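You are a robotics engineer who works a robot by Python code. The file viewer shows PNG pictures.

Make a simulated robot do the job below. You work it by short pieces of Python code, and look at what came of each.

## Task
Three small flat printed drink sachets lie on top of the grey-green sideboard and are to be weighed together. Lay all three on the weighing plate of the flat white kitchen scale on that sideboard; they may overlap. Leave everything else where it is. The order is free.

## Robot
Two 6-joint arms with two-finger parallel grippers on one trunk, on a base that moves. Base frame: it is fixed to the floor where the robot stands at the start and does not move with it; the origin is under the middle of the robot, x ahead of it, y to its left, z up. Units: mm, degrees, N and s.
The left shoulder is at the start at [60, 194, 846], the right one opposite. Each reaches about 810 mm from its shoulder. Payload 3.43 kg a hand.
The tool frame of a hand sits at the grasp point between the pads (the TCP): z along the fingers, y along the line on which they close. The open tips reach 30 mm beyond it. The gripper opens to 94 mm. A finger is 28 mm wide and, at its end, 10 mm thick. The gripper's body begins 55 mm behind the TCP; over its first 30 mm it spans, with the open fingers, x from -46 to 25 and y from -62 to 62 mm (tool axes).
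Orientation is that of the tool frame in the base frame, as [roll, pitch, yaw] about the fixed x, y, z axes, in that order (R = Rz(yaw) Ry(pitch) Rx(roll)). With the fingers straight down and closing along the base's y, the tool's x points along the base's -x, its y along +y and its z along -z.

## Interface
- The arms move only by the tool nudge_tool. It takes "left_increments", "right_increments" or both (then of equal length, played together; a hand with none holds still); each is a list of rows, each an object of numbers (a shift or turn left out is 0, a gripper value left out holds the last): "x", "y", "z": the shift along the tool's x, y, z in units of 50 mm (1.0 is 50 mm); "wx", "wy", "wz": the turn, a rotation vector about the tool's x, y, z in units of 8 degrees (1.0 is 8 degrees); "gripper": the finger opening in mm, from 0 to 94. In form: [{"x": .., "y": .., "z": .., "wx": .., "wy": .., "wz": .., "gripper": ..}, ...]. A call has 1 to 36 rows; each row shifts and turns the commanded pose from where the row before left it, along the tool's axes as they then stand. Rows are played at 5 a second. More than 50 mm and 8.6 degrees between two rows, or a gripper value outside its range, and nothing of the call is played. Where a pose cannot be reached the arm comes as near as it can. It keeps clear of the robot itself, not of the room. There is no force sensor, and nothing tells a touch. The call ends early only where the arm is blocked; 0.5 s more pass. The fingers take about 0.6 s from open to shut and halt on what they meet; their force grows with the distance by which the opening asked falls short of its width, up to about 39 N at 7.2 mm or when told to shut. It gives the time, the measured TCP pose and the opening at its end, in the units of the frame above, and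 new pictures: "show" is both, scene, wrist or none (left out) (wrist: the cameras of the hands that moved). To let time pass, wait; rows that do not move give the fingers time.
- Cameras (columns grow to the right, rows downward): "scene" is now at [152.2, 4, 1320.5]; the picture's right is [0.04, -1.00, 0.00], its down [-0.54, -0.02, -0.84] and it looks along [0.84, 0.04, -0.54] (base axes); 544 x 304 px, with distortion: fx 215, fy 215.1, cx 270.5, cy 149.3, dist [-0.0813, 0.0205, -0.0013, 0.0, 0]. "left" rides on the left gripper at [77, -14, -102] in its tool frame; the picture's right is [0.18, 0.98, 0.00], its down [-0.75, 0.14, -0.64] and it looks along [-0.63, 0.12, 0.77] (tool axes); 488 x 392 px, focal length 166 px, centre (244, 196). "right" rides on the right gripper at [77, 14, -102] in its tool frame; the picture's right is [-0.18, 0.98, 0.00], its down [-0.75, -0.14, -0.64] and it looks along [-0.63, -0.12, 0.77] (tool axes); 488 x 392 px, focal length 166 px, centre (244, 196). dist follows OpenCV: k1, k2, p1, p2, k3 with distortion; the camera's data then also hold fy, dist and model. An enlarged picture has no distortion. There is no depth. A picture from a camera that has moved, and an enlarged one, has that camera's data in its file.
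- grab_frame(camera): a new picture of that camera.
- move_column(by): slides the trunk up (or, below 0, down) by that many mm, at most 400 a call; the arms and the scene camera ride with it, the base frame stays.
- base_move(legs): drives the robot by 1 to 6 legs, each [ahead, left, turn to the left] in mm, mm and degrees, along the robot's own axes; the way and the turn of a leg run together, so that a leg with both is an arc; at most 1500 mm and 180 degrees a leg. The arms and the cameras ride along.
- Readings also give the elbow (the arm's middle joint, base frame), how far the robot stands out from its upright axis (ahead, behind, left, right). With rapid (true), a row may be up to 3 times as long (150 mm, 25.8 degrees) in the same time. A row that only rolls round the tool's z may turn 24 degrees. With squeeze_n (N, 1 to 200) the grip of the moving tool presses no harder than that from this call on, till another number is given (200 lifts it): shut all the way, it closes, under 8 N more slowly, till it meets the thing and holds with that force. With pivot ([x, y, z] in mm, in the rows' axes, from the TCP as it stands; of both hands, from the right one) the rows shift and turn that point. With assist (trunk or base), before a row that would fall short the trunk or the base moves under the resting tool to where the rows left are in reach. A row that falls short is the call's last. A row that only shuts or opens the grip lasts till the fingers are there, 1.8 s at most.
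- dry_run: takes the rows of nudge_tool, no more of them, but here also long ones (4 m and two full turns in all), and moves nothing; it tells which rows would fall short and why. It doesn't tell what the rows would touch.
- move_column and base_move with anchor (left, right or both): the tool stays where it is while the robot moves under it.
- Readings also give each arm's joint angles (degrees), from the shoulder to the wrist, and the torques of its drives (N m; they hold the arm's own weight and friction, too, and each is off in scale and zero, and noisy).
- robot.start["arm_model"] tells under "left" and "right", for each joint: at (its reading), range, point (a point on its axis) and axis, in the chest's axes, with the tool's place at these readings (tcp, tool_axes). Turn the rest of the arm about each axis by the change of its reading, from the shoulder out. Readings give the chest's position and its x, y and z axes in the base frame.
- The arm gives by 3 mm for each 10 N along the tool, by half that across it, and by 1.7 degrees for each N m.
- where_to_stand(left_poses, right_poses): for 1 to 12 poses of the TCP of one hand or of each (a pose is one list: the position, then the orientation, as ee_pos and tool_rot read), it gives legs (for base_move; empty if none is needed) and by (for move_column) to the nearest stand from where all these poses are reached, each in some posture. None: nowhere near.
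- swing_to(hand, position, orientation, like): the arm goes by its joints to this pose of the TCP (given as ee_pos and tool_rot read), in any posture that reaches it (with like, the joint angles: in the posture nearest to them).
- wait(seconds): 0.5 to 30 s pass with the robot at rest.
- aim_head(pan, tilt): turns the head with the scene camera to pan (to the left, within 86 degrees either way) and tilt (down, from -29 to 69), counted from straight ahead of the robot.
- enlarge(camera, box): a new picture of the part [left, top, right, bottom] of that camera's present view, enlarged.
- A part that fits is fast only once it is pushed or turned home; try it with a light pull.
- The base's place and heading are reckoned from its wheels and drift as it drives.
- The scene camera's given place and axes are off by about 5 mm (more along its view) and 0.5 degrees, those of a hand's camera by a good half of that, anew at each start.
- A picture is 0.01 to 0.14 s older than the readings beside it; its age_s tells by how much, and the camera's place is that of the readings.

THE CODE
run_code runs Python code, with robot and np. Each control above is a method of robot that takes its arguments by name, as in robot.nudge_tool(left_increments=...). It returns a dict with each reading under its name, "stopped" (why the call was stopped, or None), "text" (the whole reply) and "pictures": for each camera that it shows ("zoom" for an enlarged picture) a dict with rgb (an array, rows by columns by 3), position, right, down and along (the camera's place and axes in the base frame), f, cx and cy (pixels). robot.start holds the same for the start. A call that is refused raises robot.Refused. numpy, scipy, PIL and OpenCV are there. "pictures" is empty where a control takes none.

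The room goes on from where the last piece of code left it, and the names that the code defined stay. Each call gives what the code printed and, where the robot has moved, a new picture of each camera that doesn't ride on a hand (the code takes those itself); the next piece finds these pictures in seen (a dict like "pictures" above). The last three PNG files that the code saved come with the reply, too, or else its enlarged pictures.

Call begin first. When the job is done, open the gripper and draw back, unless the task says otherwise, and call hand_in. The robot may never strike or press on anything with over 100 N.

Request:
begin()

```text
The code runs in /workdir/runs/start0.
time_s: 0.0
left_ee_pos: [406.4, 105.4, 1059.5]
left_tool_rot: [-179.9, 0.1, 179.9]
left_width: 94.1
left_joint angles: [-33.3, 19.5, 0.0, 62.6, -17.6, 108.3, 29.2]
left_joint torques: [-3.1, -8.22, -0.44, -5.1, 0.06, -0.05, 0.0]
left_elbow: [178.1, 224.1, 1139.4]
right_ee_pos: [427.0, -227.5, 1002.3]
right_tool_rot: [180.0, 0.0, 180.0]
right_width: 94.2
right_joint angles: [-14.3, 11.7, 0.0, 76.1, -19.6, 96.9, 12.7]
right_joint torques: [-2.06, -7.95, 1.44, -7.2, -0.03, 0.12, -0.04]
right_elbow: [154.3, -275.9, 1143.6]
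trunk travel left (down, up): [-275.0, 315.0]
robot x, y, heading: [-3.0, 3.6, 0.1]
stands out: [473.0, 304.0, 355.0, 354.0]
chest position: [-0.0, -0.8, 846.0]
chest axes: [[1.0, 0.0, 0.0], [0.0, 1.0, 0.0], [0.0, 0.0, 1.0]]
head pan, tilt: [2.5, 32.5]
at 0 s; pictures: scene
```

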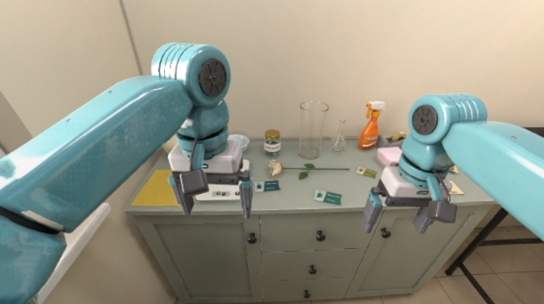

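```python
import json
from PIL import Image
print(robot.start.keys())
print(robot.start['arm_model'])
for k,v in robot.start['pictures'].items():
    print(k,{a:(b if a!='rgb' else b.shape) for a,b in v.items()})
r=robot.enlarge(camera='scene',box=[120,90,480,240])
z=r['pictures']['zoom']; print({a:(b if a!='rgb' else b.shape) for a,b in z.items()})
Image.fromarray(z['rgb']).save('z.png')
for c in ['left','right']:
    r=robot.grab_frame(camera=c)
    p=r['pictures'][c]; print({a:(b if a!='rgb' else b.shape) for a,b in p.items()})
    Image.fromarray(p['rgb']).resize((976,784),Image.LANCZOS).save(c+'.png')
```

```text
dict_keys(['stopped', 'text', 'time_s', 'left_ee_pos', 'left_tool_rot', 'left_width', 'left_joint angles', 'left_joint torques', 'left_elbow', 'right_ee_pos', 'right_tool_rot', 'right_width', 'right_joint angles', 'right_joint torques', 'right_elbow', 'trunk travel left (down, up)', 'robot x, y, heading', 'stands out', 'chest position', 'chest axes', 'head pan, tilt', 'pictures', 'arm_model'])
{'left': {'at': [-33.26, 19.5, 0.0, 62.6, -17.56, 108.3, 29.18], 'range': [[-129.0, 129.0], [-84.0, 118.0], [0.0, 0.0], [2.0, 147.0], [-164.0, 164.0], [-115.0, 115.0], [-172.0, 172.0]], 'point': [[60.0, 140.8, -146.8], [60.0, 194.4, 0.0], [86.7, 208.8, 90.6], [176.5, 221.6, 297.4], [247.1, 194.2, 357.4], [405.6, 105.6, 417.8], [405.6, 105.5, 347.8]], 'axis': [[0.0, 0.3429, 0.9394], [0.5485, 0.7855, -0.2867], [0.0, 0.0, 0.0], [0.5485, 0.7855, -0.2867], [-0.8282, 0.4632, -0.3154], [0.4883, 0.8727, -0.0005], [-0.0011, 0.0012, 1.0]], 'slides': [False, False, False, False, False, False, False], 'tcp': [405.8, 105.3, 212.8], 'tool_axes': [[-1.0, 0.0008, -0.0011], [0.0008, 1.0, -0.0012], [0.0011, -0.0012, -1.0]]}, 'right': {'at': [-14.26, 11.69, 0.0, 76.09, -19.55, 96.94, 12.69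], 'range': [[-129.0, 129.0], [-84.0, 118.0], [0.0, 0.0], [2.0, 147.0], [-164.0, 164.0], [-115.0, 115.0], [-172.0, 172.0]], 'point': [[60.0, -140.8, -146.8], [60.0, -194.4, 0.0], [78.8, -222.0, 89.6], [155.8, -276.1, 294.8], [241.7, -268.7, 338.4], [427.0, -227.0, 361.5], [427.0, -227.0, 291.5]], 'axis': [[0.0, 0.3429, -0.9394], [-0.2464, 0.9104, 0.3323], [0.0, 0.0, 0.0], [-0.2464, 0.9104, 0.3323], [0.9685, 0.218, 0.1209], [-0.2196, 0.9756, 0.0001], [0.0001, 0.0002, -1.0]], 'slides': [False, False, False, False, False, False, False], 'tcp': [427.0, -227.0, 156.5], 'tool_axes': [[-1.0, 0.0001, -0.0001], [0.0001, 1.0, 0.0002], [0.0001, 0.0002, -1.0]]}}
scene {'position': array([ 152.2,    4. , 1320.5]), 'right': array([ 0.0434, -0.9991,  0.    ]), 'down': array([-0.5366, -0.0233, -0.8435]), 'along': array([ 0.8427,  0.0366, -0.5372]), 'f': 215.0, 'cx': 270.5, 'cy': 149.3, 'fy': 215.1, 'dist': array([-0.0813,  0.0205, -0.0013,  0.    ,  0.    ]), 'model': 'radial', 'age_s': 0.021, 'rgb': (304, 544, 3)}
right {'position': array([ 350.8, -210.8, 1103.4]), 'right': array([ 1.833e-01,  9.831e-01, -9.000e-04]), 'down': array([ 0.7536, -0.1399,  0.6423]), 'along': array([ 0.6313, -0.1184, -0.7664]), 'f': 165.7, 'cx': 244.0, 'cy': 196.0, 'age_s': 0.039, 'rgb': (392, 488, 3)}
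left {'position': array([ 329. ,   92.6, 1160.7]), 'right': array([-1.822e-01,  9.832e-01, -4.000e-04]), 'down': array([0.7541, 0.14  , 0.6417]), 'along': array([ 0.631 ,  0.1166, -0.767 ]), 'f': 165.7, 'cx': 244.0, 'cy': 196.0, 'age_s': 0.044, 'rgb': (392, 488, 3)}
{'position': array([ 152.2,    4. , 1320.5]), 'right': array([ 0.0434, -0.9991,  0.    ]), 'down': array([-0.5366, -0.0233, -0.8435]), 'along': array([ 0.8427,  0.0366, -0.5372]), 'f': 304.3, 'cx': 224.1, 'cy': 128.7, 'age_s': 0.021, 'rgb': (307, 544, 3)}
{'position': array([ 329. ,   92.6, 1160.7]), 'right': array([-1.822e-01,  9.832e-01, -4.000e-04]), 'down': array([0.7541, 0.14  , 0.6417]), 'along': array([ 0.631 ,  0.1166, -0.767 ]), 'f': 165.7, 'cx': 244.0, 'cy': 196.0, 'age_s': 0.044, 'rgb': (392, 488, 3)}
{'position': array([ 350.8, -210.8, 1103.4]), 'right': array([ 1.833e-01,  9.831e-01, -9.000e-04]), 'down': array([ 0.7536, -0.1399,  0.6423]), 'along': array([ 0.6313, -0.1184, -0.7664]), 'f': 165.7, 'cx': 244.0, 'cy': 196.0, 'age_s': 0.039, 'rgb': (392, 488, 3)}
at 0 s; pictures: z.png, left.png, right.png
```

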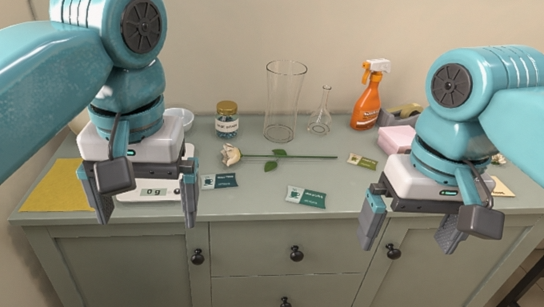

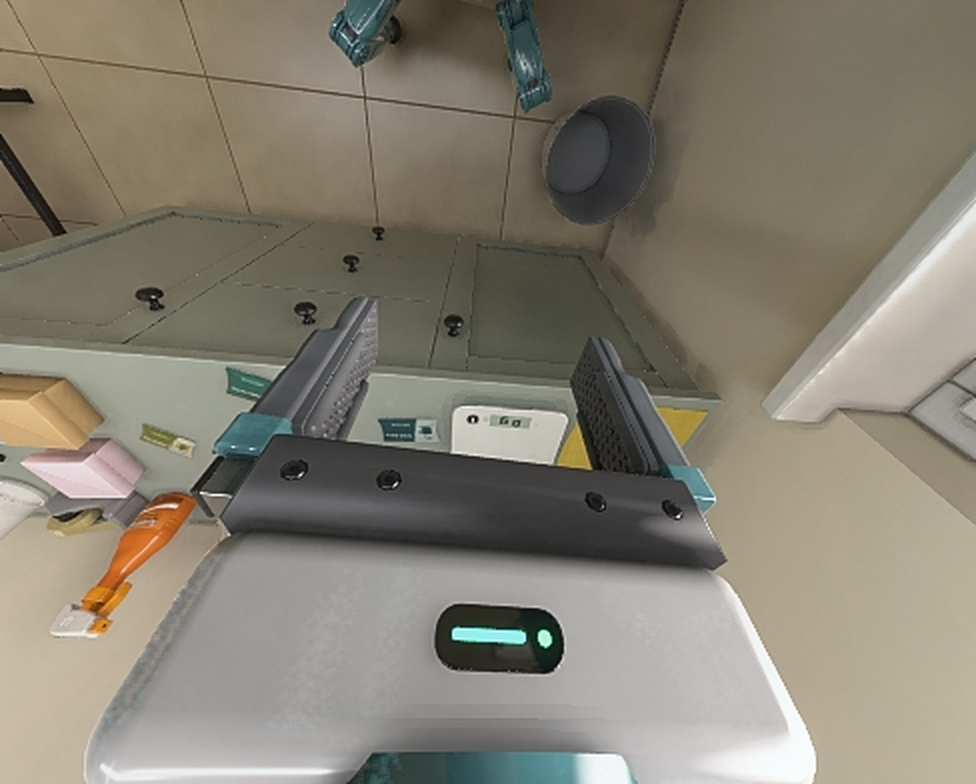

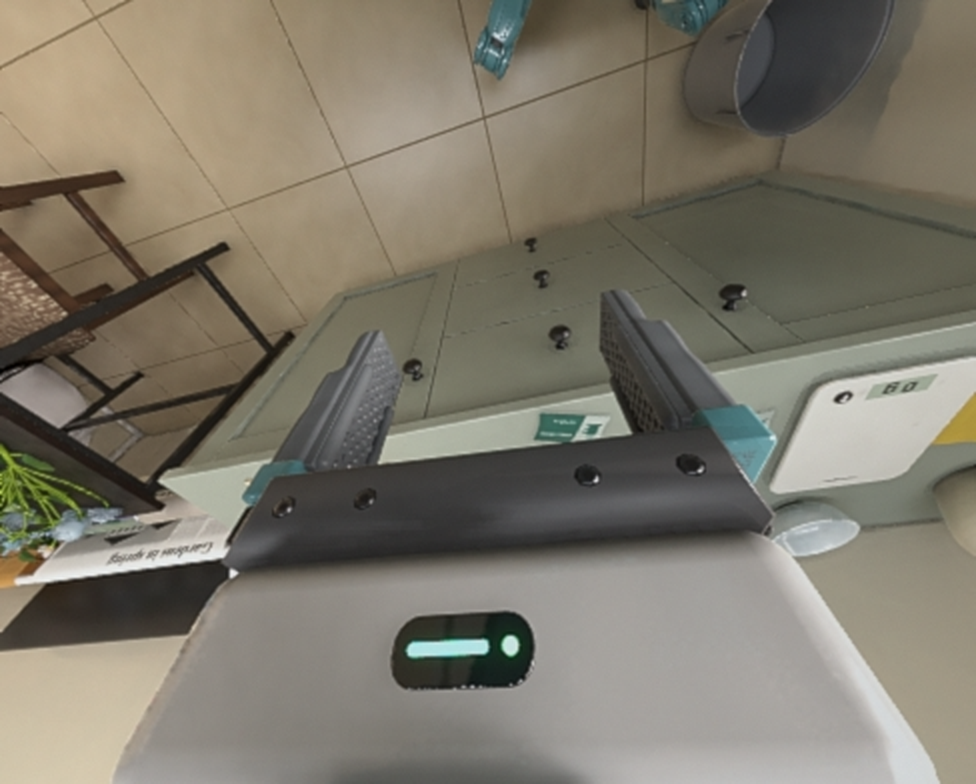

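```python
import cv2
from scipy.spatial.transform import Rotation as Rot
def info(p): return {a:(b if a!='rgb' else b.shape) for a,b in p.items()}
def ray(p,u,v):
    if 'dist' in p and p['dist'] is not None and np.any(p['dist']):
        K=np.array([[p['f'],0,p['cx']],[0,p.get('fy',p['f']),p['cy']],[0,0,1.]])
        x,y=cv2.undistortPoints(np.array([[[u,v]]],float),K,np.array(p['dist'],float))[0,0]
    else:
        x=(u-p['cx'])/p['f']; y=(v-p['cy'])/p.get('fy',p['f'])
    d=p['along']+x*p['right']+y*p['down']
    return np.array(p['position'],float),d/np.linalg.norm(d)
def onz(p,u,v,z):
    o,d=ray(p,u,v); return o+d*(z-o[2])/d[2]
def tri(*obs):
    A=np.zeros((3,3));b=np.zeros(3);rs=[]
    for p,u,v in obs:
        o,d=ray(p,u,v);M=np.eye(3)-np.outer(d,d);A+=M;b+=M@o;rs.append((o,M))
    X=np.linalg.solve(A,b)
    return X,[round(float(np.linalg.norm(M@(X-o))),1) for o,M in rs]
def proj(p,X):
    d=np.array(X,float)-p['position']; x=d@p['right']/(d@p['along']); y=d@p['down']/(d@p['along'])
    if 'dist' in p and p['dist'] is not None and np.any(p['dist']):
        k1,k2,p1,p2,k3=p['dist']; r2=x*x+y*y; c=1+k1*r2+k2*r2**2+k3*r2**3
        x,y=x*c+2*p1*x*y+p2*(r2+2*x*x), y*c+p1*(r2+2*y*y)+2*p2*x*y
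    return np.array([p['cx']+p['f']*x,p['cy']+p.get('fy',p['f'])*y])
def save(p,name,s=2):
    im=Image.fromarray(p['rgb']); im.resize((int(im.width*s),int(im.height*s)),Image.LANCZOS).save(name)
def zoom(cam,box,name=None,s=2):
    z=robot.enlarge(camera=cam,box=list(map(int,box)))['pictures']['zoom']
    if name: save(z,name,s)
    return z
np.set_printoptions(precision=1,suppress=True)
zs=zoom('scene',[235,140,395,230],'a.png')
zl=zoom('left',[160,180,300,260],'b.png')
zr=zoom('right',[250,165,488,280],'c.png')
print(info(zs),info(zl),info(zr))
```

```text
{'position': array([ 152.2,    4. , 1320.5]), 'right': array([ 0., -1.,  0.]), 'down': array([-0.5, -0. , -0.8]), 'along': array([ 0.8,  0. , -0.5]), 'f': 707.3, 'cx': 118.5, 'cy': 31.0, 'age_s': 0.021, 'rgb': (307, 544, 3)} {'position': array([ 329. ,   92.6, 1160.7]), 'right': array([-0.2,  1. , -0. ]), 'down': array([0.8, 0.1, 0.6]), 'along': array([ 0.6,  0.1, -0.8]), 'f': 577.6, 'cx': 292.8, 'cy': 112.3, 'age_s': 0.044, 'rgb': (392, 488, 3)} {'position': array([ 350.8, -210.8, 1103.4]), 'right': array([ 0.2,  1. , -0. ]), 'down': array([ 0.8, -0.1,  0.6]), 'along': array([ 0.6, -0.1, -0.8]), 'f': 339.8, 'cx': -12.3, 'cy': 141.7, 'age_s': 0.039, 'rgb': (392, 488, 3)}
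at 0 s; pictures: a.png, b.png, c.png
```

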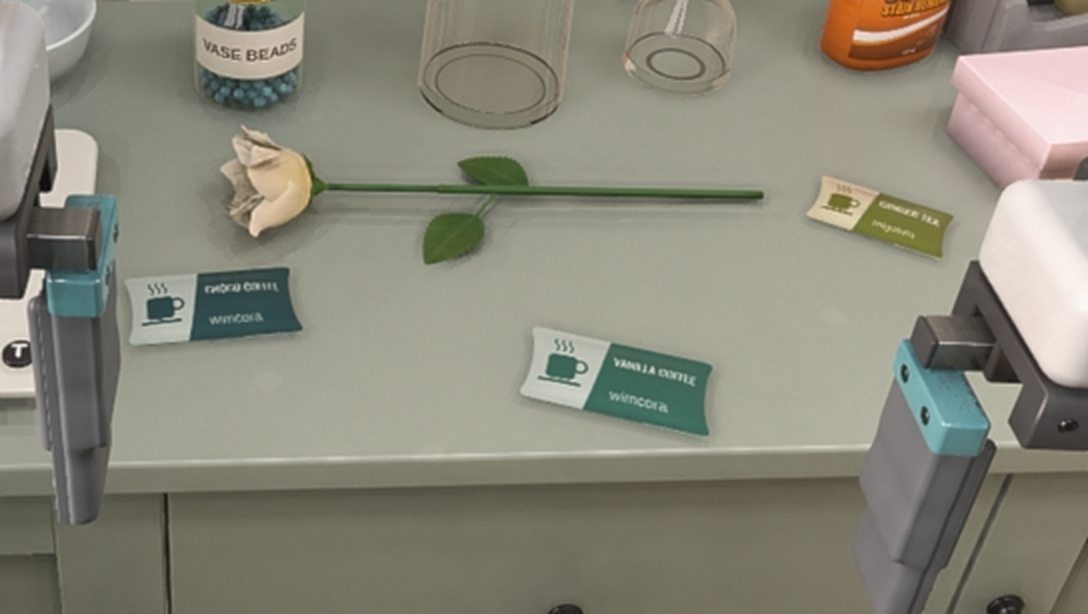

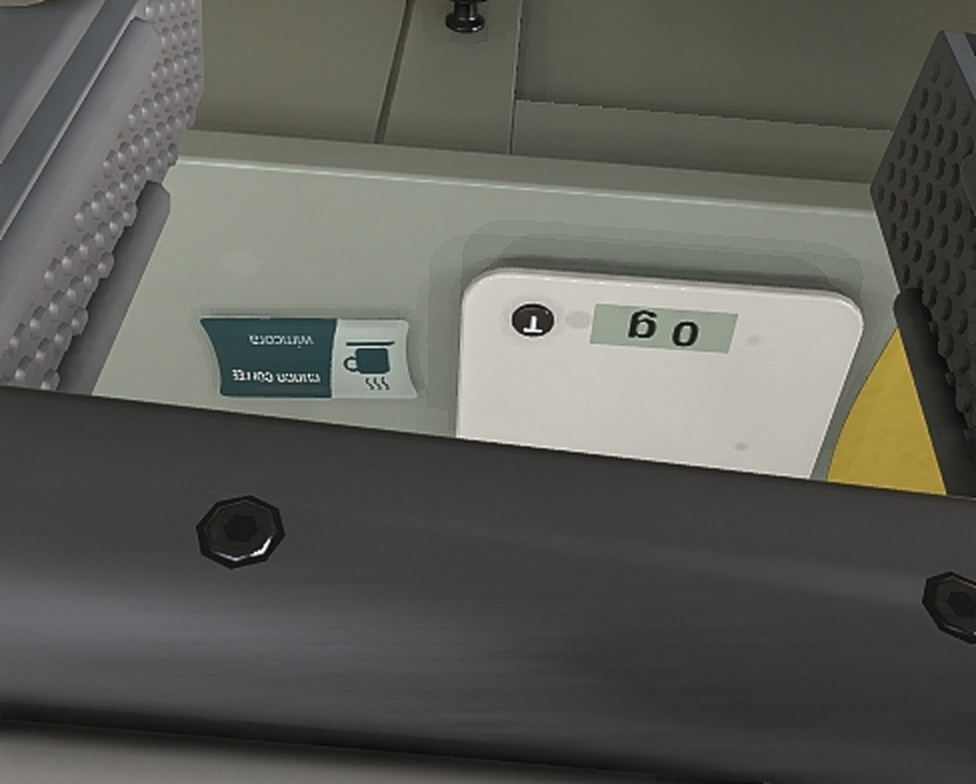

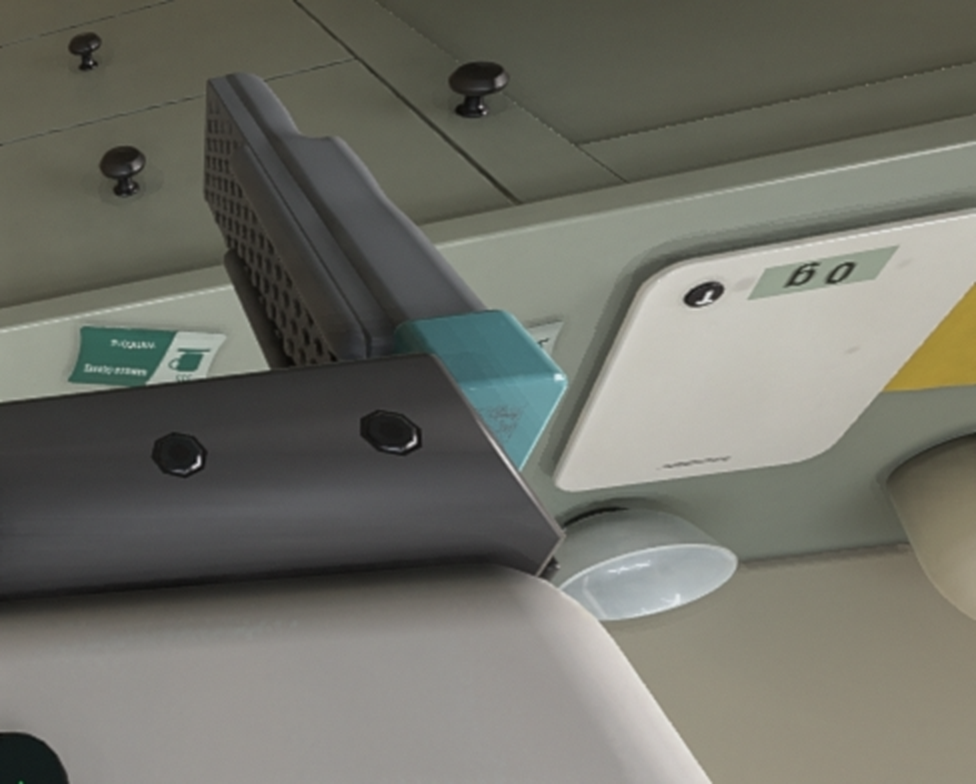

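```python
# choco corners: scene (near-left,near-right,far-left,far-right)
for s,l in [((133,345),(408,321)),((302,330),(200,319)),((125,279),(417,398)),((289,267),(221,396))]:
    print('choco',tri((zs,s[0]/2,s[1]/2),(zl,l[0]/2,l[1]/2)))
for s,l in [((519,396),(226,335)),((709,436),(81,326)),((712,363),(68,381))]:
    print('van',tri((zs,s[0]/2,s[1]/2),(zr,l[0]/2,l[1]/2)))
print('T',tri((zs,9,176.5),(zl,533/2,321/2),(zr,704/2,294/2)))
for a,b in [((594,304),(766,268)),((738,314),(899,247)),((728,353),(876,280)),((590,345),(748,298))]:
    print('disp',tri((zl,a[0]/2,a[1]/2),(zr,b[0]/2,b[1]/2)))
```

```text
choco (array([689.7,  81.2, 803.3]), [0.7, 0.7])
choco (array([700.2,  -6.1, 807.6]), [0.8, 0.8])
choco (array([729.7,  89.5, 812. ]), [0.1, 0.1])
choco (array([751.1,   1.3, 805.9]), [0.5, 0.5])
van (array([ 662. , -114.1,  805.2]), [1.9, 1.9])
van (array([ 635.6, -200.4,  808.8]), [1.4, 1.4])
van (array([ 682.3, -212.7,  810.2]), [0.7, 0.7])
T (array([659.6, 133. , 824.4]), [1.4, 1.1, 0.4])
disp (array([644.7, 154.4, 825.8]), [0.1, 0.1])
disp (array([640.7, 212.8, 825.7]), [0.7, 0.7])
disp (array([662.6, 214.5, 826.4]), [0.7, 0.7])
disp (array([667.5, 157.2, 825.5]), [0.7, 0.7])
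at 0 s; pictures: none, as the robot has not moved
```

```python
Z=806
for n,pts in dict(choco=[(133,345),(302,330),(289,267),(125,279)],van=[(519,396),(709,436),(712,363),(534,326)],gin=[(806,214),(943,258),(955,206),(823,176)],
   edge=[(130,465),(850,452)],rose=[(260,235),(762,195),(428,263)],pink=[(950,125),(1000,180)],vase=[(495,127)],flask=[(680,93)],jar=[(248,108)],spray=[(880,68)]).items():
    print(n,[onz(zs,u/2,v/2,Z) for u,v in pts])
print('scale',[onz(zr,u/2,v/2,825) for u,v in [(660,265),(550,492),(820,460),(970,215)]], [onz(zl,u/2,v/2,825) for u,v in [(465,270),(870,298)]])
for h,ps in [('left_poses',[[720,42,840,180,0,180],[760,190,870,180,0,180]]),('right_poses',[[670,-160,840,180,0,180],[800,-340,840,180,0,180],[760,190,870,180,0,180]])]:
    r=robot.where_to_stand(**{h:ps}); print(r['text'])
```

```text
choco [array([685.8,  80.8, 806. ]), array([700.7,  -6.1, 806. ]), array([750.3,   1.3, 806. ]), array([736.4,  90.5, 806. ])]
van [array([ 658.5, -113.4,  806. ]), array([ 636.3, -201. ,  806. ]), array([ 685.7, -214.1,  806. ]), array([ 709. , -127.5,  806. ])]
gin [array([ 809.8, -297.4,  806. ]), array([ 773.6, -362. ,  806. ]), array([ 821.1, -386.5,  806. ]), array([ 847.2, -318.3,  806. ])]
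edge [array([606.5,  73.8, 806. ]), array([ 629.1, -265.2,  806. ])]
rose [array([777.1,  18.1, 806. ]), array([ 826.8, -276.7,  806. ]), array([757. , -75.6, 806. ])]
pink [array([ 904.7, -414.9,  806. ]), array([ 847.7, -423. ,  806. ])]
vase [array([ 890., -127.,  806.])]
flask [array([ 934.1, -252.3,  806. ])]
jar [array([904.5,  29.6, 806. ])]
spray [array([ 970.6, -393.3,  806. ])]
scale [array([633. ,  99.9, 825. ]), array([847.8, 116.4, 825. ]), array([839.8, 283.8, 825. ]), array([626.3, 235.5, 825. ])] [array([636.6, 101.4, 825. ]), array([622.1, 262.5, 825. ])]
legs: [[225.0, -150.0, 0.0], [0.0, 0.0, -15.0]]
by: 100.0
legs: [[225.0, -75.0, 0.0], [0.0, 0.0, 60.0]]
by: 100.0
at 0 s; pictures: scene
```

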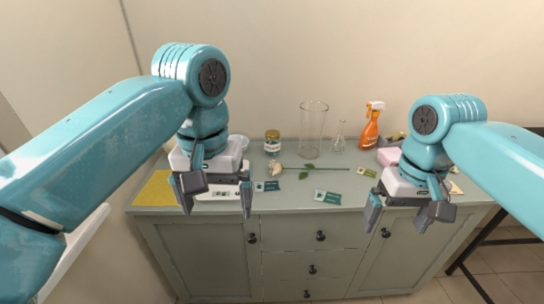

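```python
pl=robot.start['pictures']['left']; pr=robot.start['pictures']['right']; ps=robot.start['pictures']['scene']
print('legs',tri((pl,352/2,62/2),(pr,492/2,76/2)), onz(pl,535/2,110/2,80))
print('bucket bottom',[onz(pl,u/2,v/2,5) for u,v in [(548,160),(610,150),(580,112),(575,193)]])
for h in (200,250,300): print('bucket rim',h,[onz(pl,u/2,v/2,h) for u,v in [(543,165),(655,150),(610,96),(590,225)]],[onz(pr,u/2,v/2,h) for u,v in [(735,100),(775,135)]])
print('floor front of cabinet',[onz(pl,u/2,v/2,0) for u,v in [(170,207),(600,250)]])
print('knobs',tri((pl,453/2,325/2),(pr,734/2,295/2)),tri((pl,305/2,311/2),(pr,560/2,335/2)))
r=robot.aim_head(pan=0,tilt=69); save(r['pictures']['scene'],'a.png')
r=robot.aim_head(pan=50,tilt=55); save(r['pictures']['scene'],'b.png')
r=robot.aim_head(pan=-50,tilt=50); save(r['pictures']['scene'],'c.png')
r=robot.aim_head(pan=0,tilt=40)
```

```text
legs (array([ 297.4, -193.4,  217.9]), [1.3, 1.3]) [298.9 205.3  80. ]
bucket bottom [array([395.6, 279.4,   5. ]), array([341.4, 444.5,   5. ]), array([278.9, 332. ,   5. ]), array([459.7, 384.1,   5. ])]
bucket rim 200 [array([396.1, 239. , 200. ]), array([320.1, 488.9, 200. ]), array([250.4, 346. , 200. ]), array([500.7, 399.8, 200. ])] [array([421.2, 289.1, 200. ]), array([497.6, 390. , 200. ])]
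bucket rim 250 [array([392.6, 231.4, 250. ]), array([320.5, 468.3, 250. ]), array([254.5, 332.8, 250. ]), array([491.8, 383.8, 250. ])] [array([417.3, 261.4, 250. ]), array([489.5, 356.8, 250. ])]
bucket rim 300 [array([389.1, 223.8, 300. ]), array([321. , 447.7, 300. ]), array([258.6, 319.6, 300. ]), array([482.8, 367.8, 300. ])] [array([413.4, 233.7, 300. ]), array([481.4, 323.5, 300. ])]
floor front of cabinet [array([ 726.1, -841.3,    0. ]), array([603.3, 525.8,   0. ])]
knobs (array([599. ,  84.2, 672. ]), [1.1, 1.1]) (array([ 619. , -151.9,  670.1]), [0.6, 0.6])
at 7 s; pictures: scene, a.png, b.png, c.png
```

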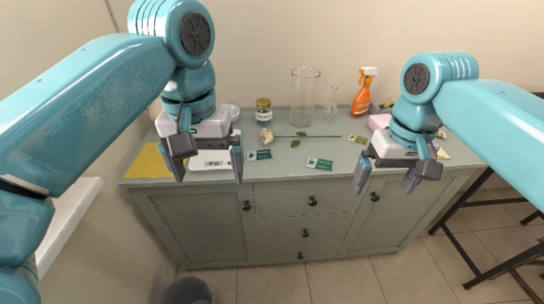

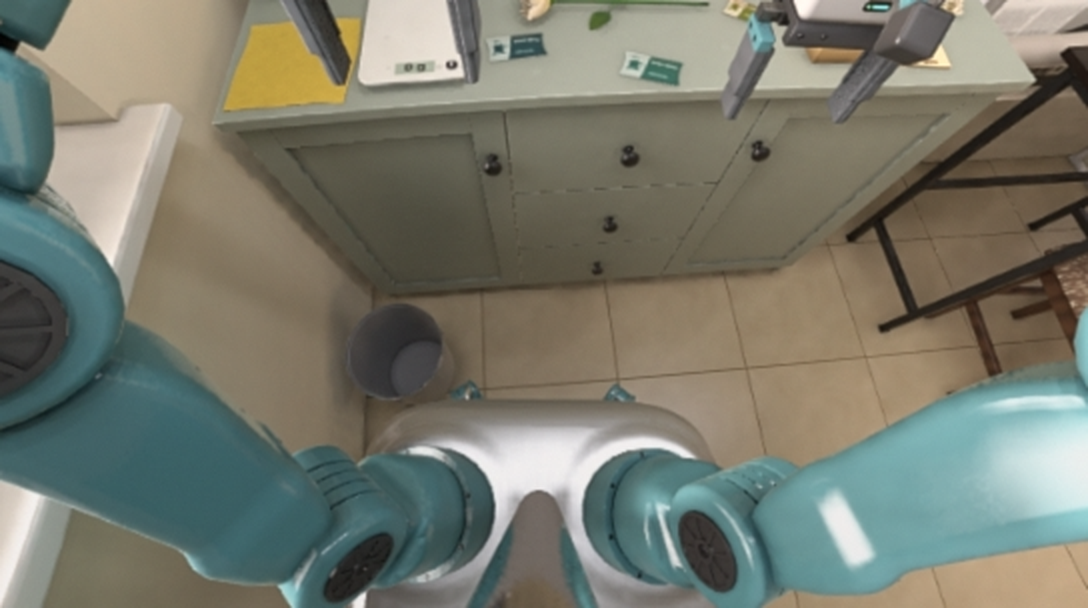

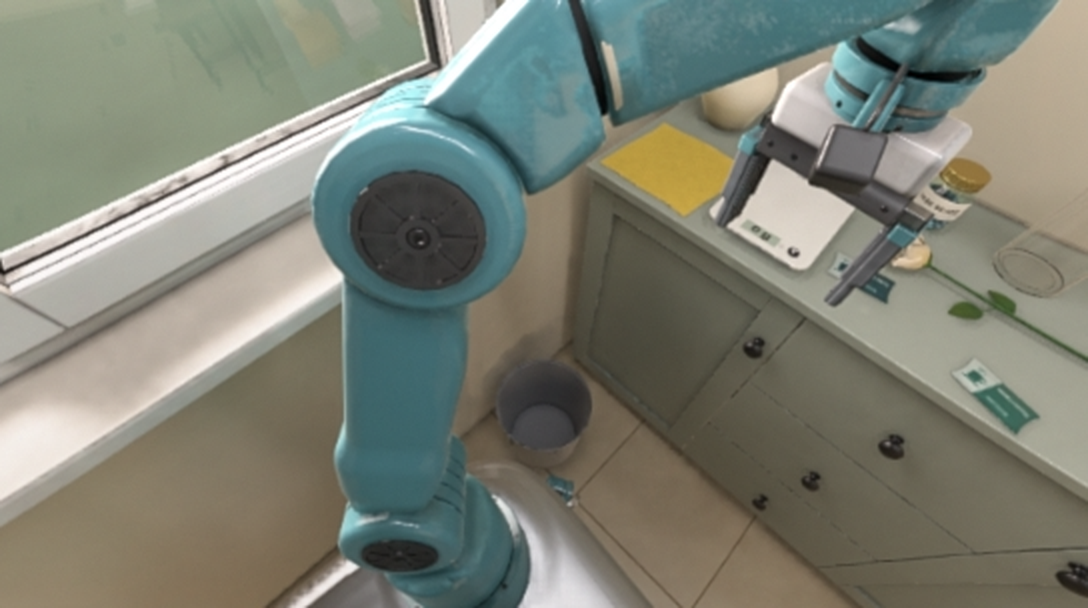

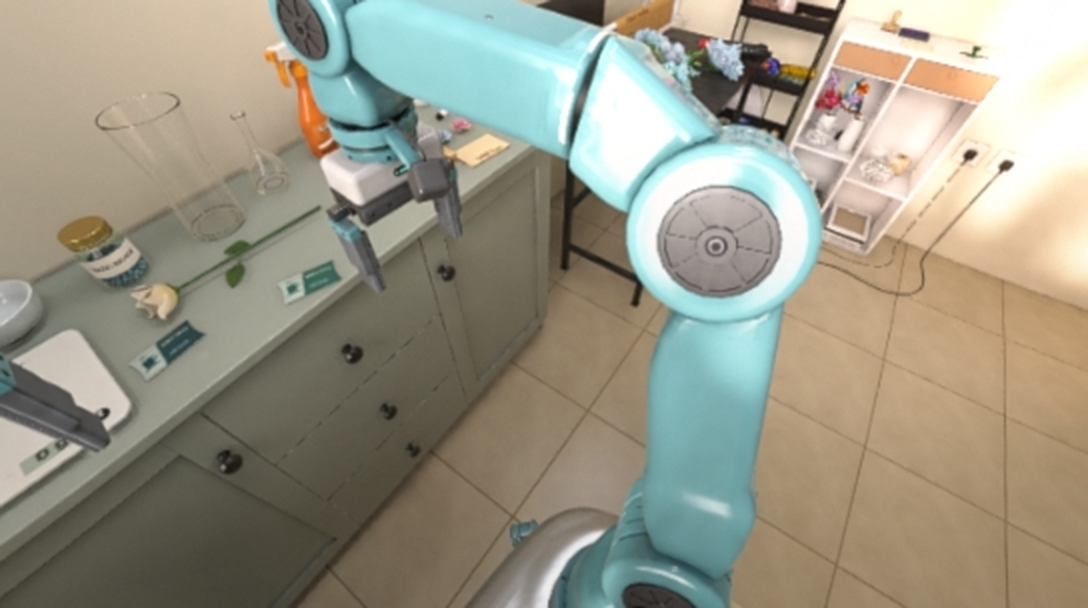

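```python
def st(r):
    global R
    R=r
    print('stopped',r['stopped'],'t',r['time_s'],'base',r['robot x, y, heading'],'chest',r['chest position'])
    for h in ('left','right'): print(' ',h,r[h+'_ee_pos'],r[h+'_tool_rot'],r[h+'_width'],r[h+'_joint angles'])
    return r
st(robot.move_column(by=100))
st(robot.base_move(legs=[[0,-130,0],[220,0,0]]))
r=robot.aim_head(pan=0,tilt=55); save(r['pictures']['scene'],'a.png')
for c in ['left','right']:
    save(robot.grab_frame(camera=c)['pictures'][c],c+'.png')
print(R['text'])
```

```text
stopped None t 8.6 base [-3.0, 3.6, 0.1] chest [0.2, -0.7, 946.3]
  left [406.6, 105.5, 1158.6] [-179.9, 0.0, 179.9] 94.1 [-33.2, 19.5, 0.0, 62.7, -17.5, 108.2, 29.2]
  right [428.2, -226.8, 1101.7] [180.0, 0.0, 180.0] 94.2 [-14.2, 11.7, 0.0, 76.1, -19.5, 96.9, 12.7]
stopped None t 14.6 base [221.3, -133.2, -0.3] chest [218.7, -132.4, 945.3]
  left [624.8, -28.1, 1160.2] [-179.8, 0.1, 179.7] 94.1 [-33.3, 19.5, 0.0, 62.5, -17.6, 108.4, 29.2]
  right [645.9, -360.5, 1101.7] [179.9, 0.1, 179.8] 94.2 [-14.3, 11.7, 0.0, 76.0, -19.6, 97.0, 12.7]
time_s: 14.6
left_ee_pos: [624.8, -28.1, 1160.2]
left_tool_rot: [-179.8, 0.1, 179.7]
left_width: 94.1
left_joint angles: [-33.3, 19.5, 0.0, 62.5, -17.6, 108.4, 29.2]
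left_joint torques: [-3.33, -8.14, -0.53, -4.81, 0.04, -0.07, 0.03]
left_elbow: [399.5, 89.5, 1240.7]
right_ee_pos: [645.9, -360.5, 1101.7]
right_tool_rot: [179.9, 0.1, 179.8]
right_width: 94.2
right_joint angles: [-14.3, 11.7, 0.0, 76.0, -19.6, 97.0, 12.7]
right_joint torques: [-2.04, -8.25, 1.45, -6.92, -0.04, 0.03, -0.04]
right_elbow: [375.9, -409.9, 1240.9]
trunk travel left (down, up): [-375.0, 215.0]
robot x, y, heading: [221.3, -133.2, -0.3]
stands out: [473.0, 311.0, 355.0, 356.0]
chest position: [218.7, -132.4, 945.3]
chest axes: [[1.0, -0.0037, 0.0004], [0.0037, 1.0, 0.0002], [-0.0004, -0.0002, 1.0]]
head pan, tilt: [0.1, 39.9]
at 16 s; pictures: scene, a.png, left.png, right.png
```

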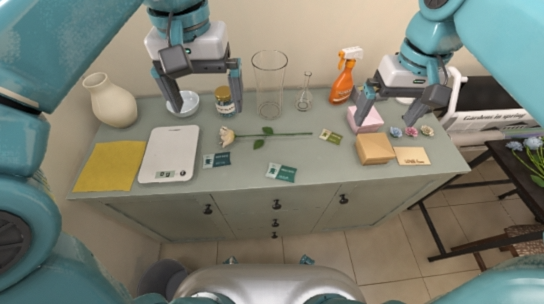

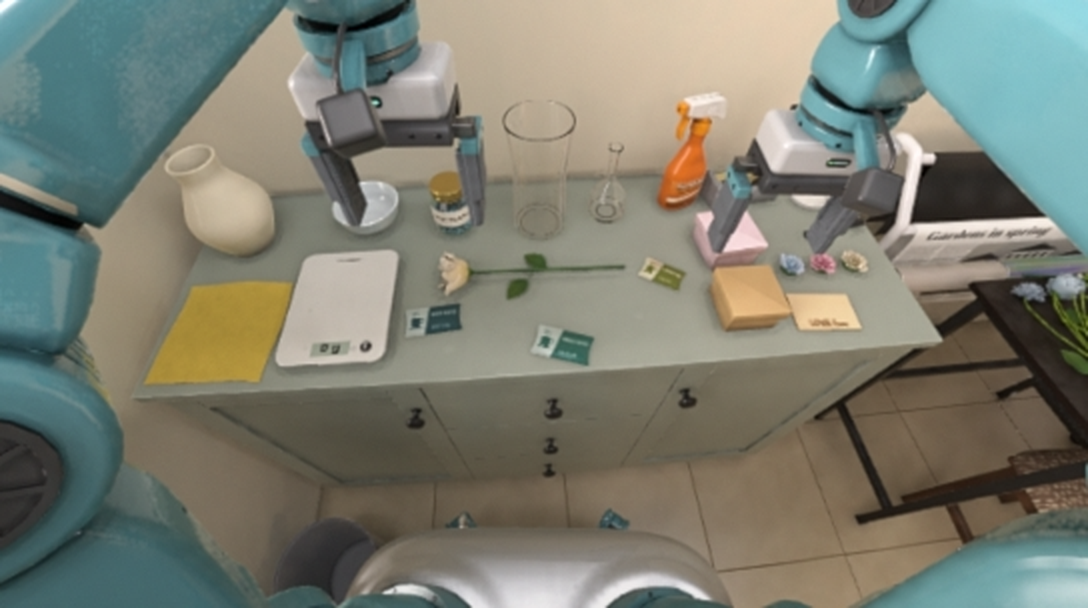

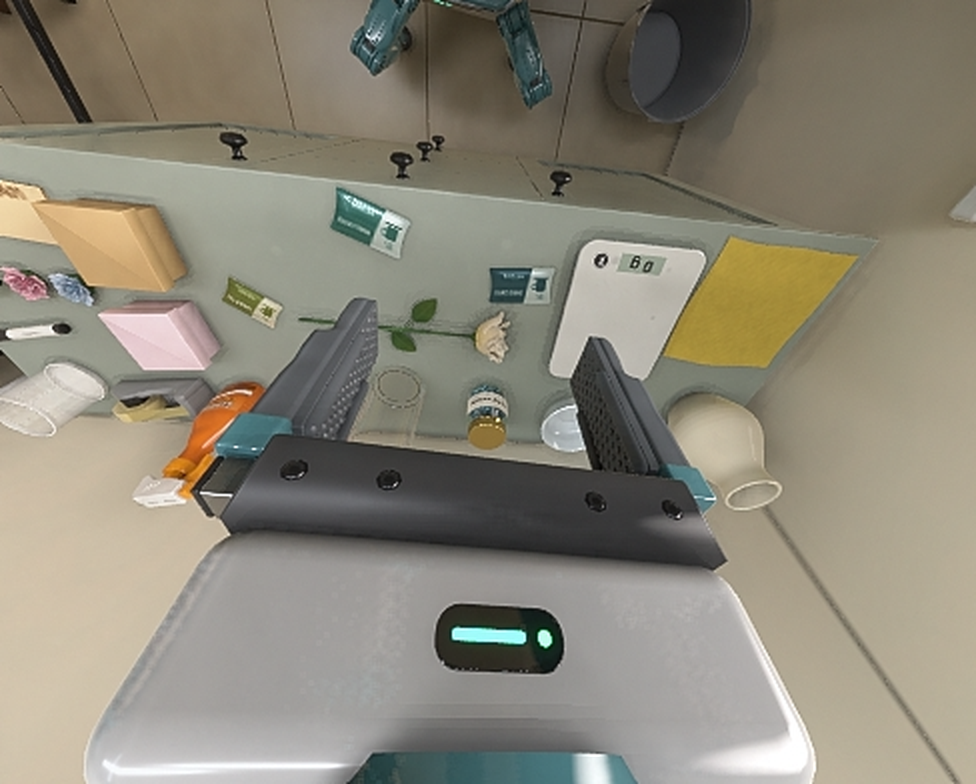

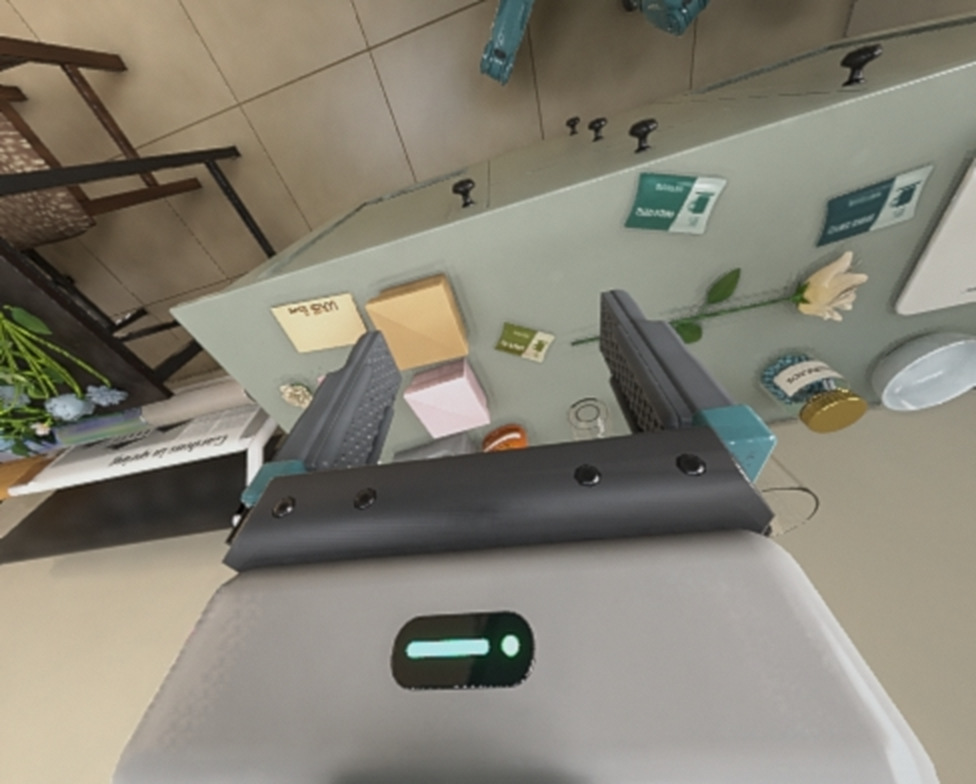

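```python
ref_scene=robot.grab_frame(camera='scene')['pictures']['scene']
ref_left=robot.grab_frame(camera='left')['pictures']['left']
ref_right=robot.grab_frame(camera='right')['pictures']['right']
def Rm(rpy): return Rot.from_euler('xyz',rpy,degrees=True)
def pose(h,r=None):
    r=r or R
    return np.array(r[h+'_ee_pos'],float),Rm(r[h+'_tool_rot'])
def rows_to(p0,R0,p1,R1,step=30,astep=7,grip=None):
    p1=np.array(p1,float); rv=(R0.inv()*R1).as_rotvec(degrees=True)
    n=int(max(1,np.ceil(np.linalg.norm(p1-p0)/step),np.ceil(np.linalg.norm(rv)/astep)))
    rows=[];Rc=R0
    for i in range(n):
        d=Rc.inv().apply((p1-p0)/n)/50; w=rv/n/8
        row=dict(x=float(d[0]),y=float(d[1]),z=float(d[2]),wx=float(w[0]),wy=float(w[1]),wz=float(w[2]))
        if grip is not None: row['gripper']=float(grip)
        rows.append(row); Rc=Rc*Rot.from_rotvec(rv/n,degrees=True)
    return rows
def go(h,p,rpy=None,step=30,astep=7,grip=None,dry=False,**kw):
    p0,R0=pose(h); R1=R0 if rpy is None else Rm(rpy)
    rows=rows_to(p0,R0,p,R1,step,astep,grip)
    if dry:
        print(robot.dry_run(**{h+'_increments':rows})['text']); return
    for i in range(0,len(rows),36):
        r=robot.nudge_tool(**{h+'_increments':rows[i:i+36]},**kw)
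        globals()['R']=r
        if r['stopped']: break
    print(h,'stopped',r['stopped'],r[h+'_ee_pos'],r[h+'_tool_rot'],r[h+'_width'],'q',r[h+'_joint angles'],'tau',r[h+'_joint torques'],'chest',r['chest position'])
    return r
def grab(c,name=None,s=2):
    p=robot.grab_frame(camera=c)['pictures'][c]
    if name: save(p,name,s)
    return p
zs=zoom('scene',[185,110,365,200],'a.png')
zl=zoom('left',[100,80,300,200],'b.png')
go('left',[700,40,960],[180,0,100],dry=True)
```

```text
every row is in reach
at 16 s; pictures: scene, a.png, b.png
```

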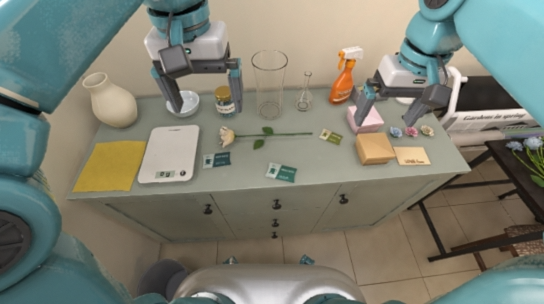

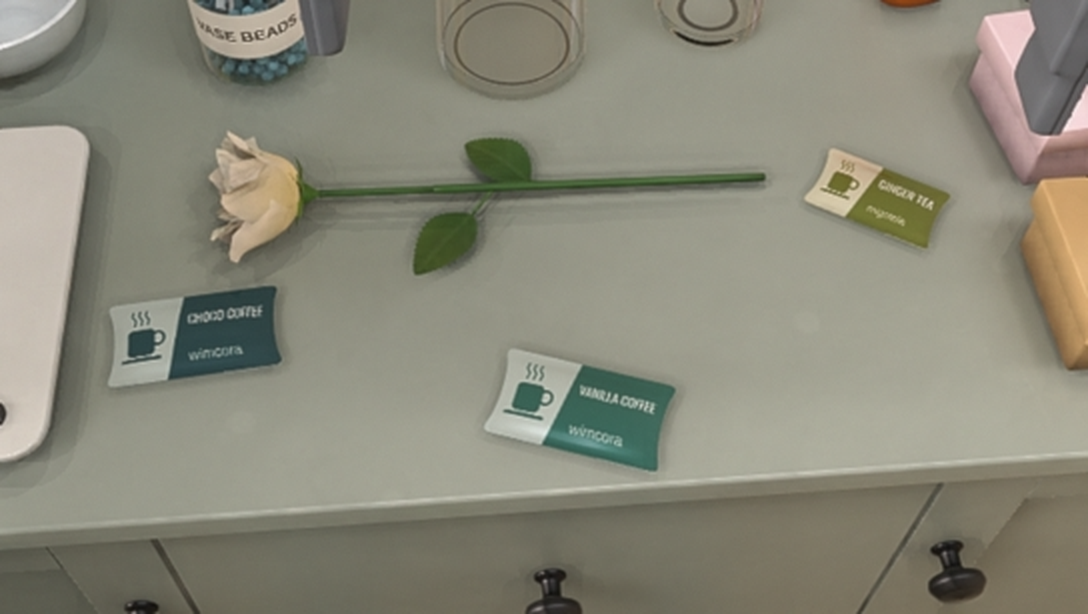

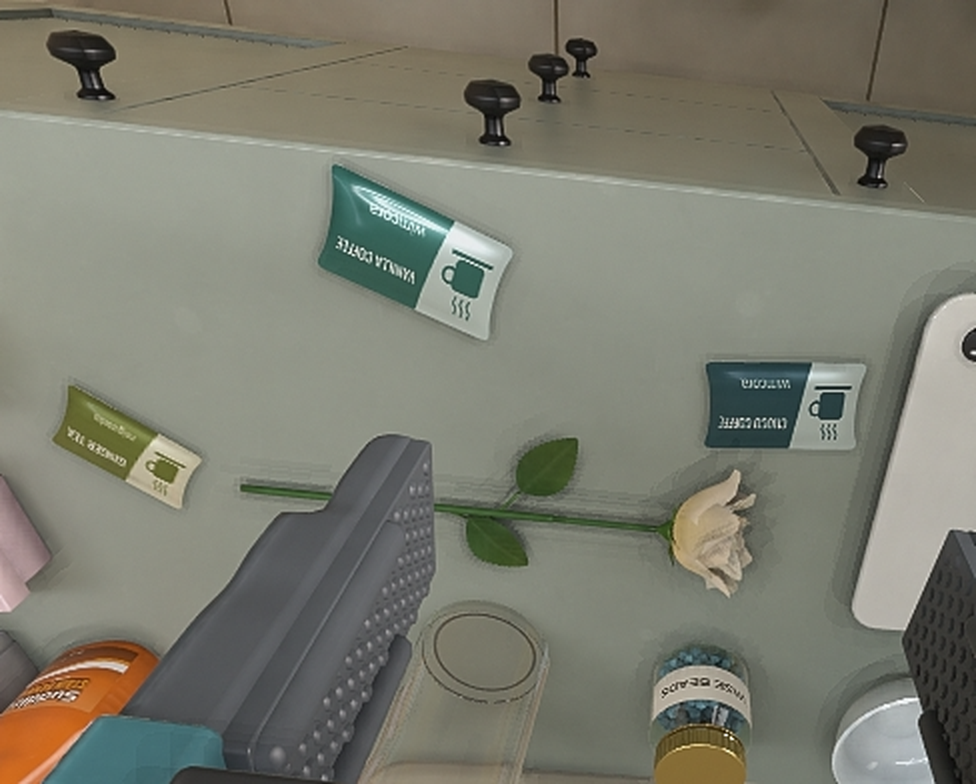

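```python
zs1,zl1=zs,zl
S1=dict(choco=[(108,388),(283,362),(277,286),(108,308)],van=[(483,430),(657,471),(677,387),(510,348)],gin=[(803,200),(928,249),(951,191),(831,148)])
L1=dict(choco=[(867,364),(705,362),(704,449),(857,450)],van=[(514,248),(333,164),(318,264),(488,340)],gin=[(202,456),(69,384),(52,444),(181,509)])
for n in S1:
    P=np.array([onz(zl1,u/2,v/2,807) for u,v in L1[n]]); Q=np.array([onz(zs1,u/2,v/2,807) for u,v in S1[n]])
    print(n,P.mean(0),Q.mean(0),np.linalg.norm(P-np.roll(P,1,0),axis=1))
go('left',[700,40,960],[180,0,100])
h1=grab('left','left.png')
zs=zoom('scene',[150,80,330,200],'a.png')
```

```text
choco [725.3  37.1 807. ] [720.1  39.  807. ] [51.2 90.3 51.6 91.5]
van [ 681.5 -168.1  807. ] [ 675.2 -167.2  807. ] [50.5 89.5 49.  89.8]
gin [ 820.7 -342.1  807. ] [ 814.1 -343.6  807. ] [45.1 72.5 45.8 73. ]
left stopped None [700.6, 39.8, 958.9] [-179.9, -0.1, 100.0] 94.1 q [-12.6, 23.5, 0.0, 90.0, -20.5, 72.4, -60.0] tau [-4.79, -11.17, -0.51, -5.34, -0.04, -0.1, 0.03] chest [221.2, -132.5, 946.5]
at 19 s; pictures: scene, left.png, a.png
```

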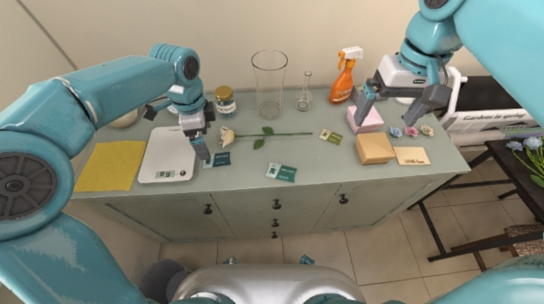

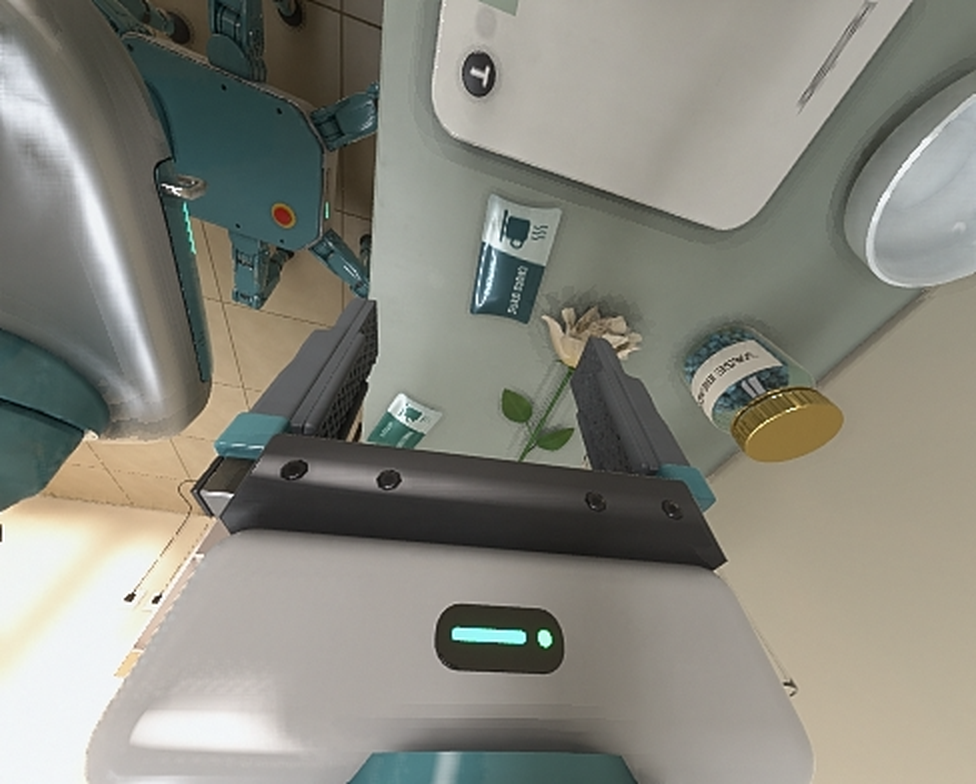

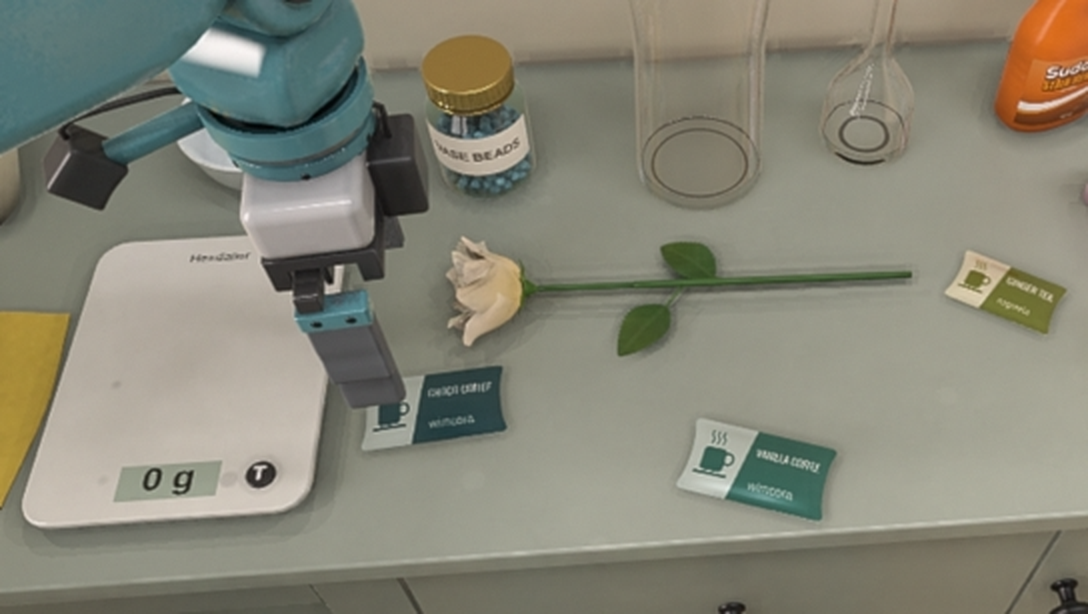

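```python
c1=zoom('left',[210,80,340,190],'a.png')
go('left',[715,10,900],[180,0,100])
h2=grab('left','left.png')
P=np.array([onz(h1,u/2,v/2,807) for u,v in [(490,194),(470,312),(528,324),(562,208)]]);print(P)
uv=np.array([proj(h2,p) for p in P]); print(uv)
c=uv.mean(0)
c2=zoom('left',[c[0]-80,c[1]-65,c[0]+100,c[1]+80],'b.png')
```

```text
left stopped None [716.2, 10.1, 899.6] [-180.0, -0.2, 100.0] 94.1 q [-13.2, 30.6, 0.0, 92.4, -22.0, 63.6, -55.5] tau [-4.95, -12.39, -0.53, -5.13, -0.04, -0.02, 0.01] chest [221.5, -132.3, 946.5]
[[687.4  76.5 807. ]
 [702.2  -9.2 807. ]
 [752.   -2.3 807. ]
 [736.4  86.  807. ]]
[[239.6  68.4]
 [227.6 153.7]
 [265.8 161.7]
 [290.7  79.5]]
at 20 s; pictures: scene, a.png, left.png, b.png
```

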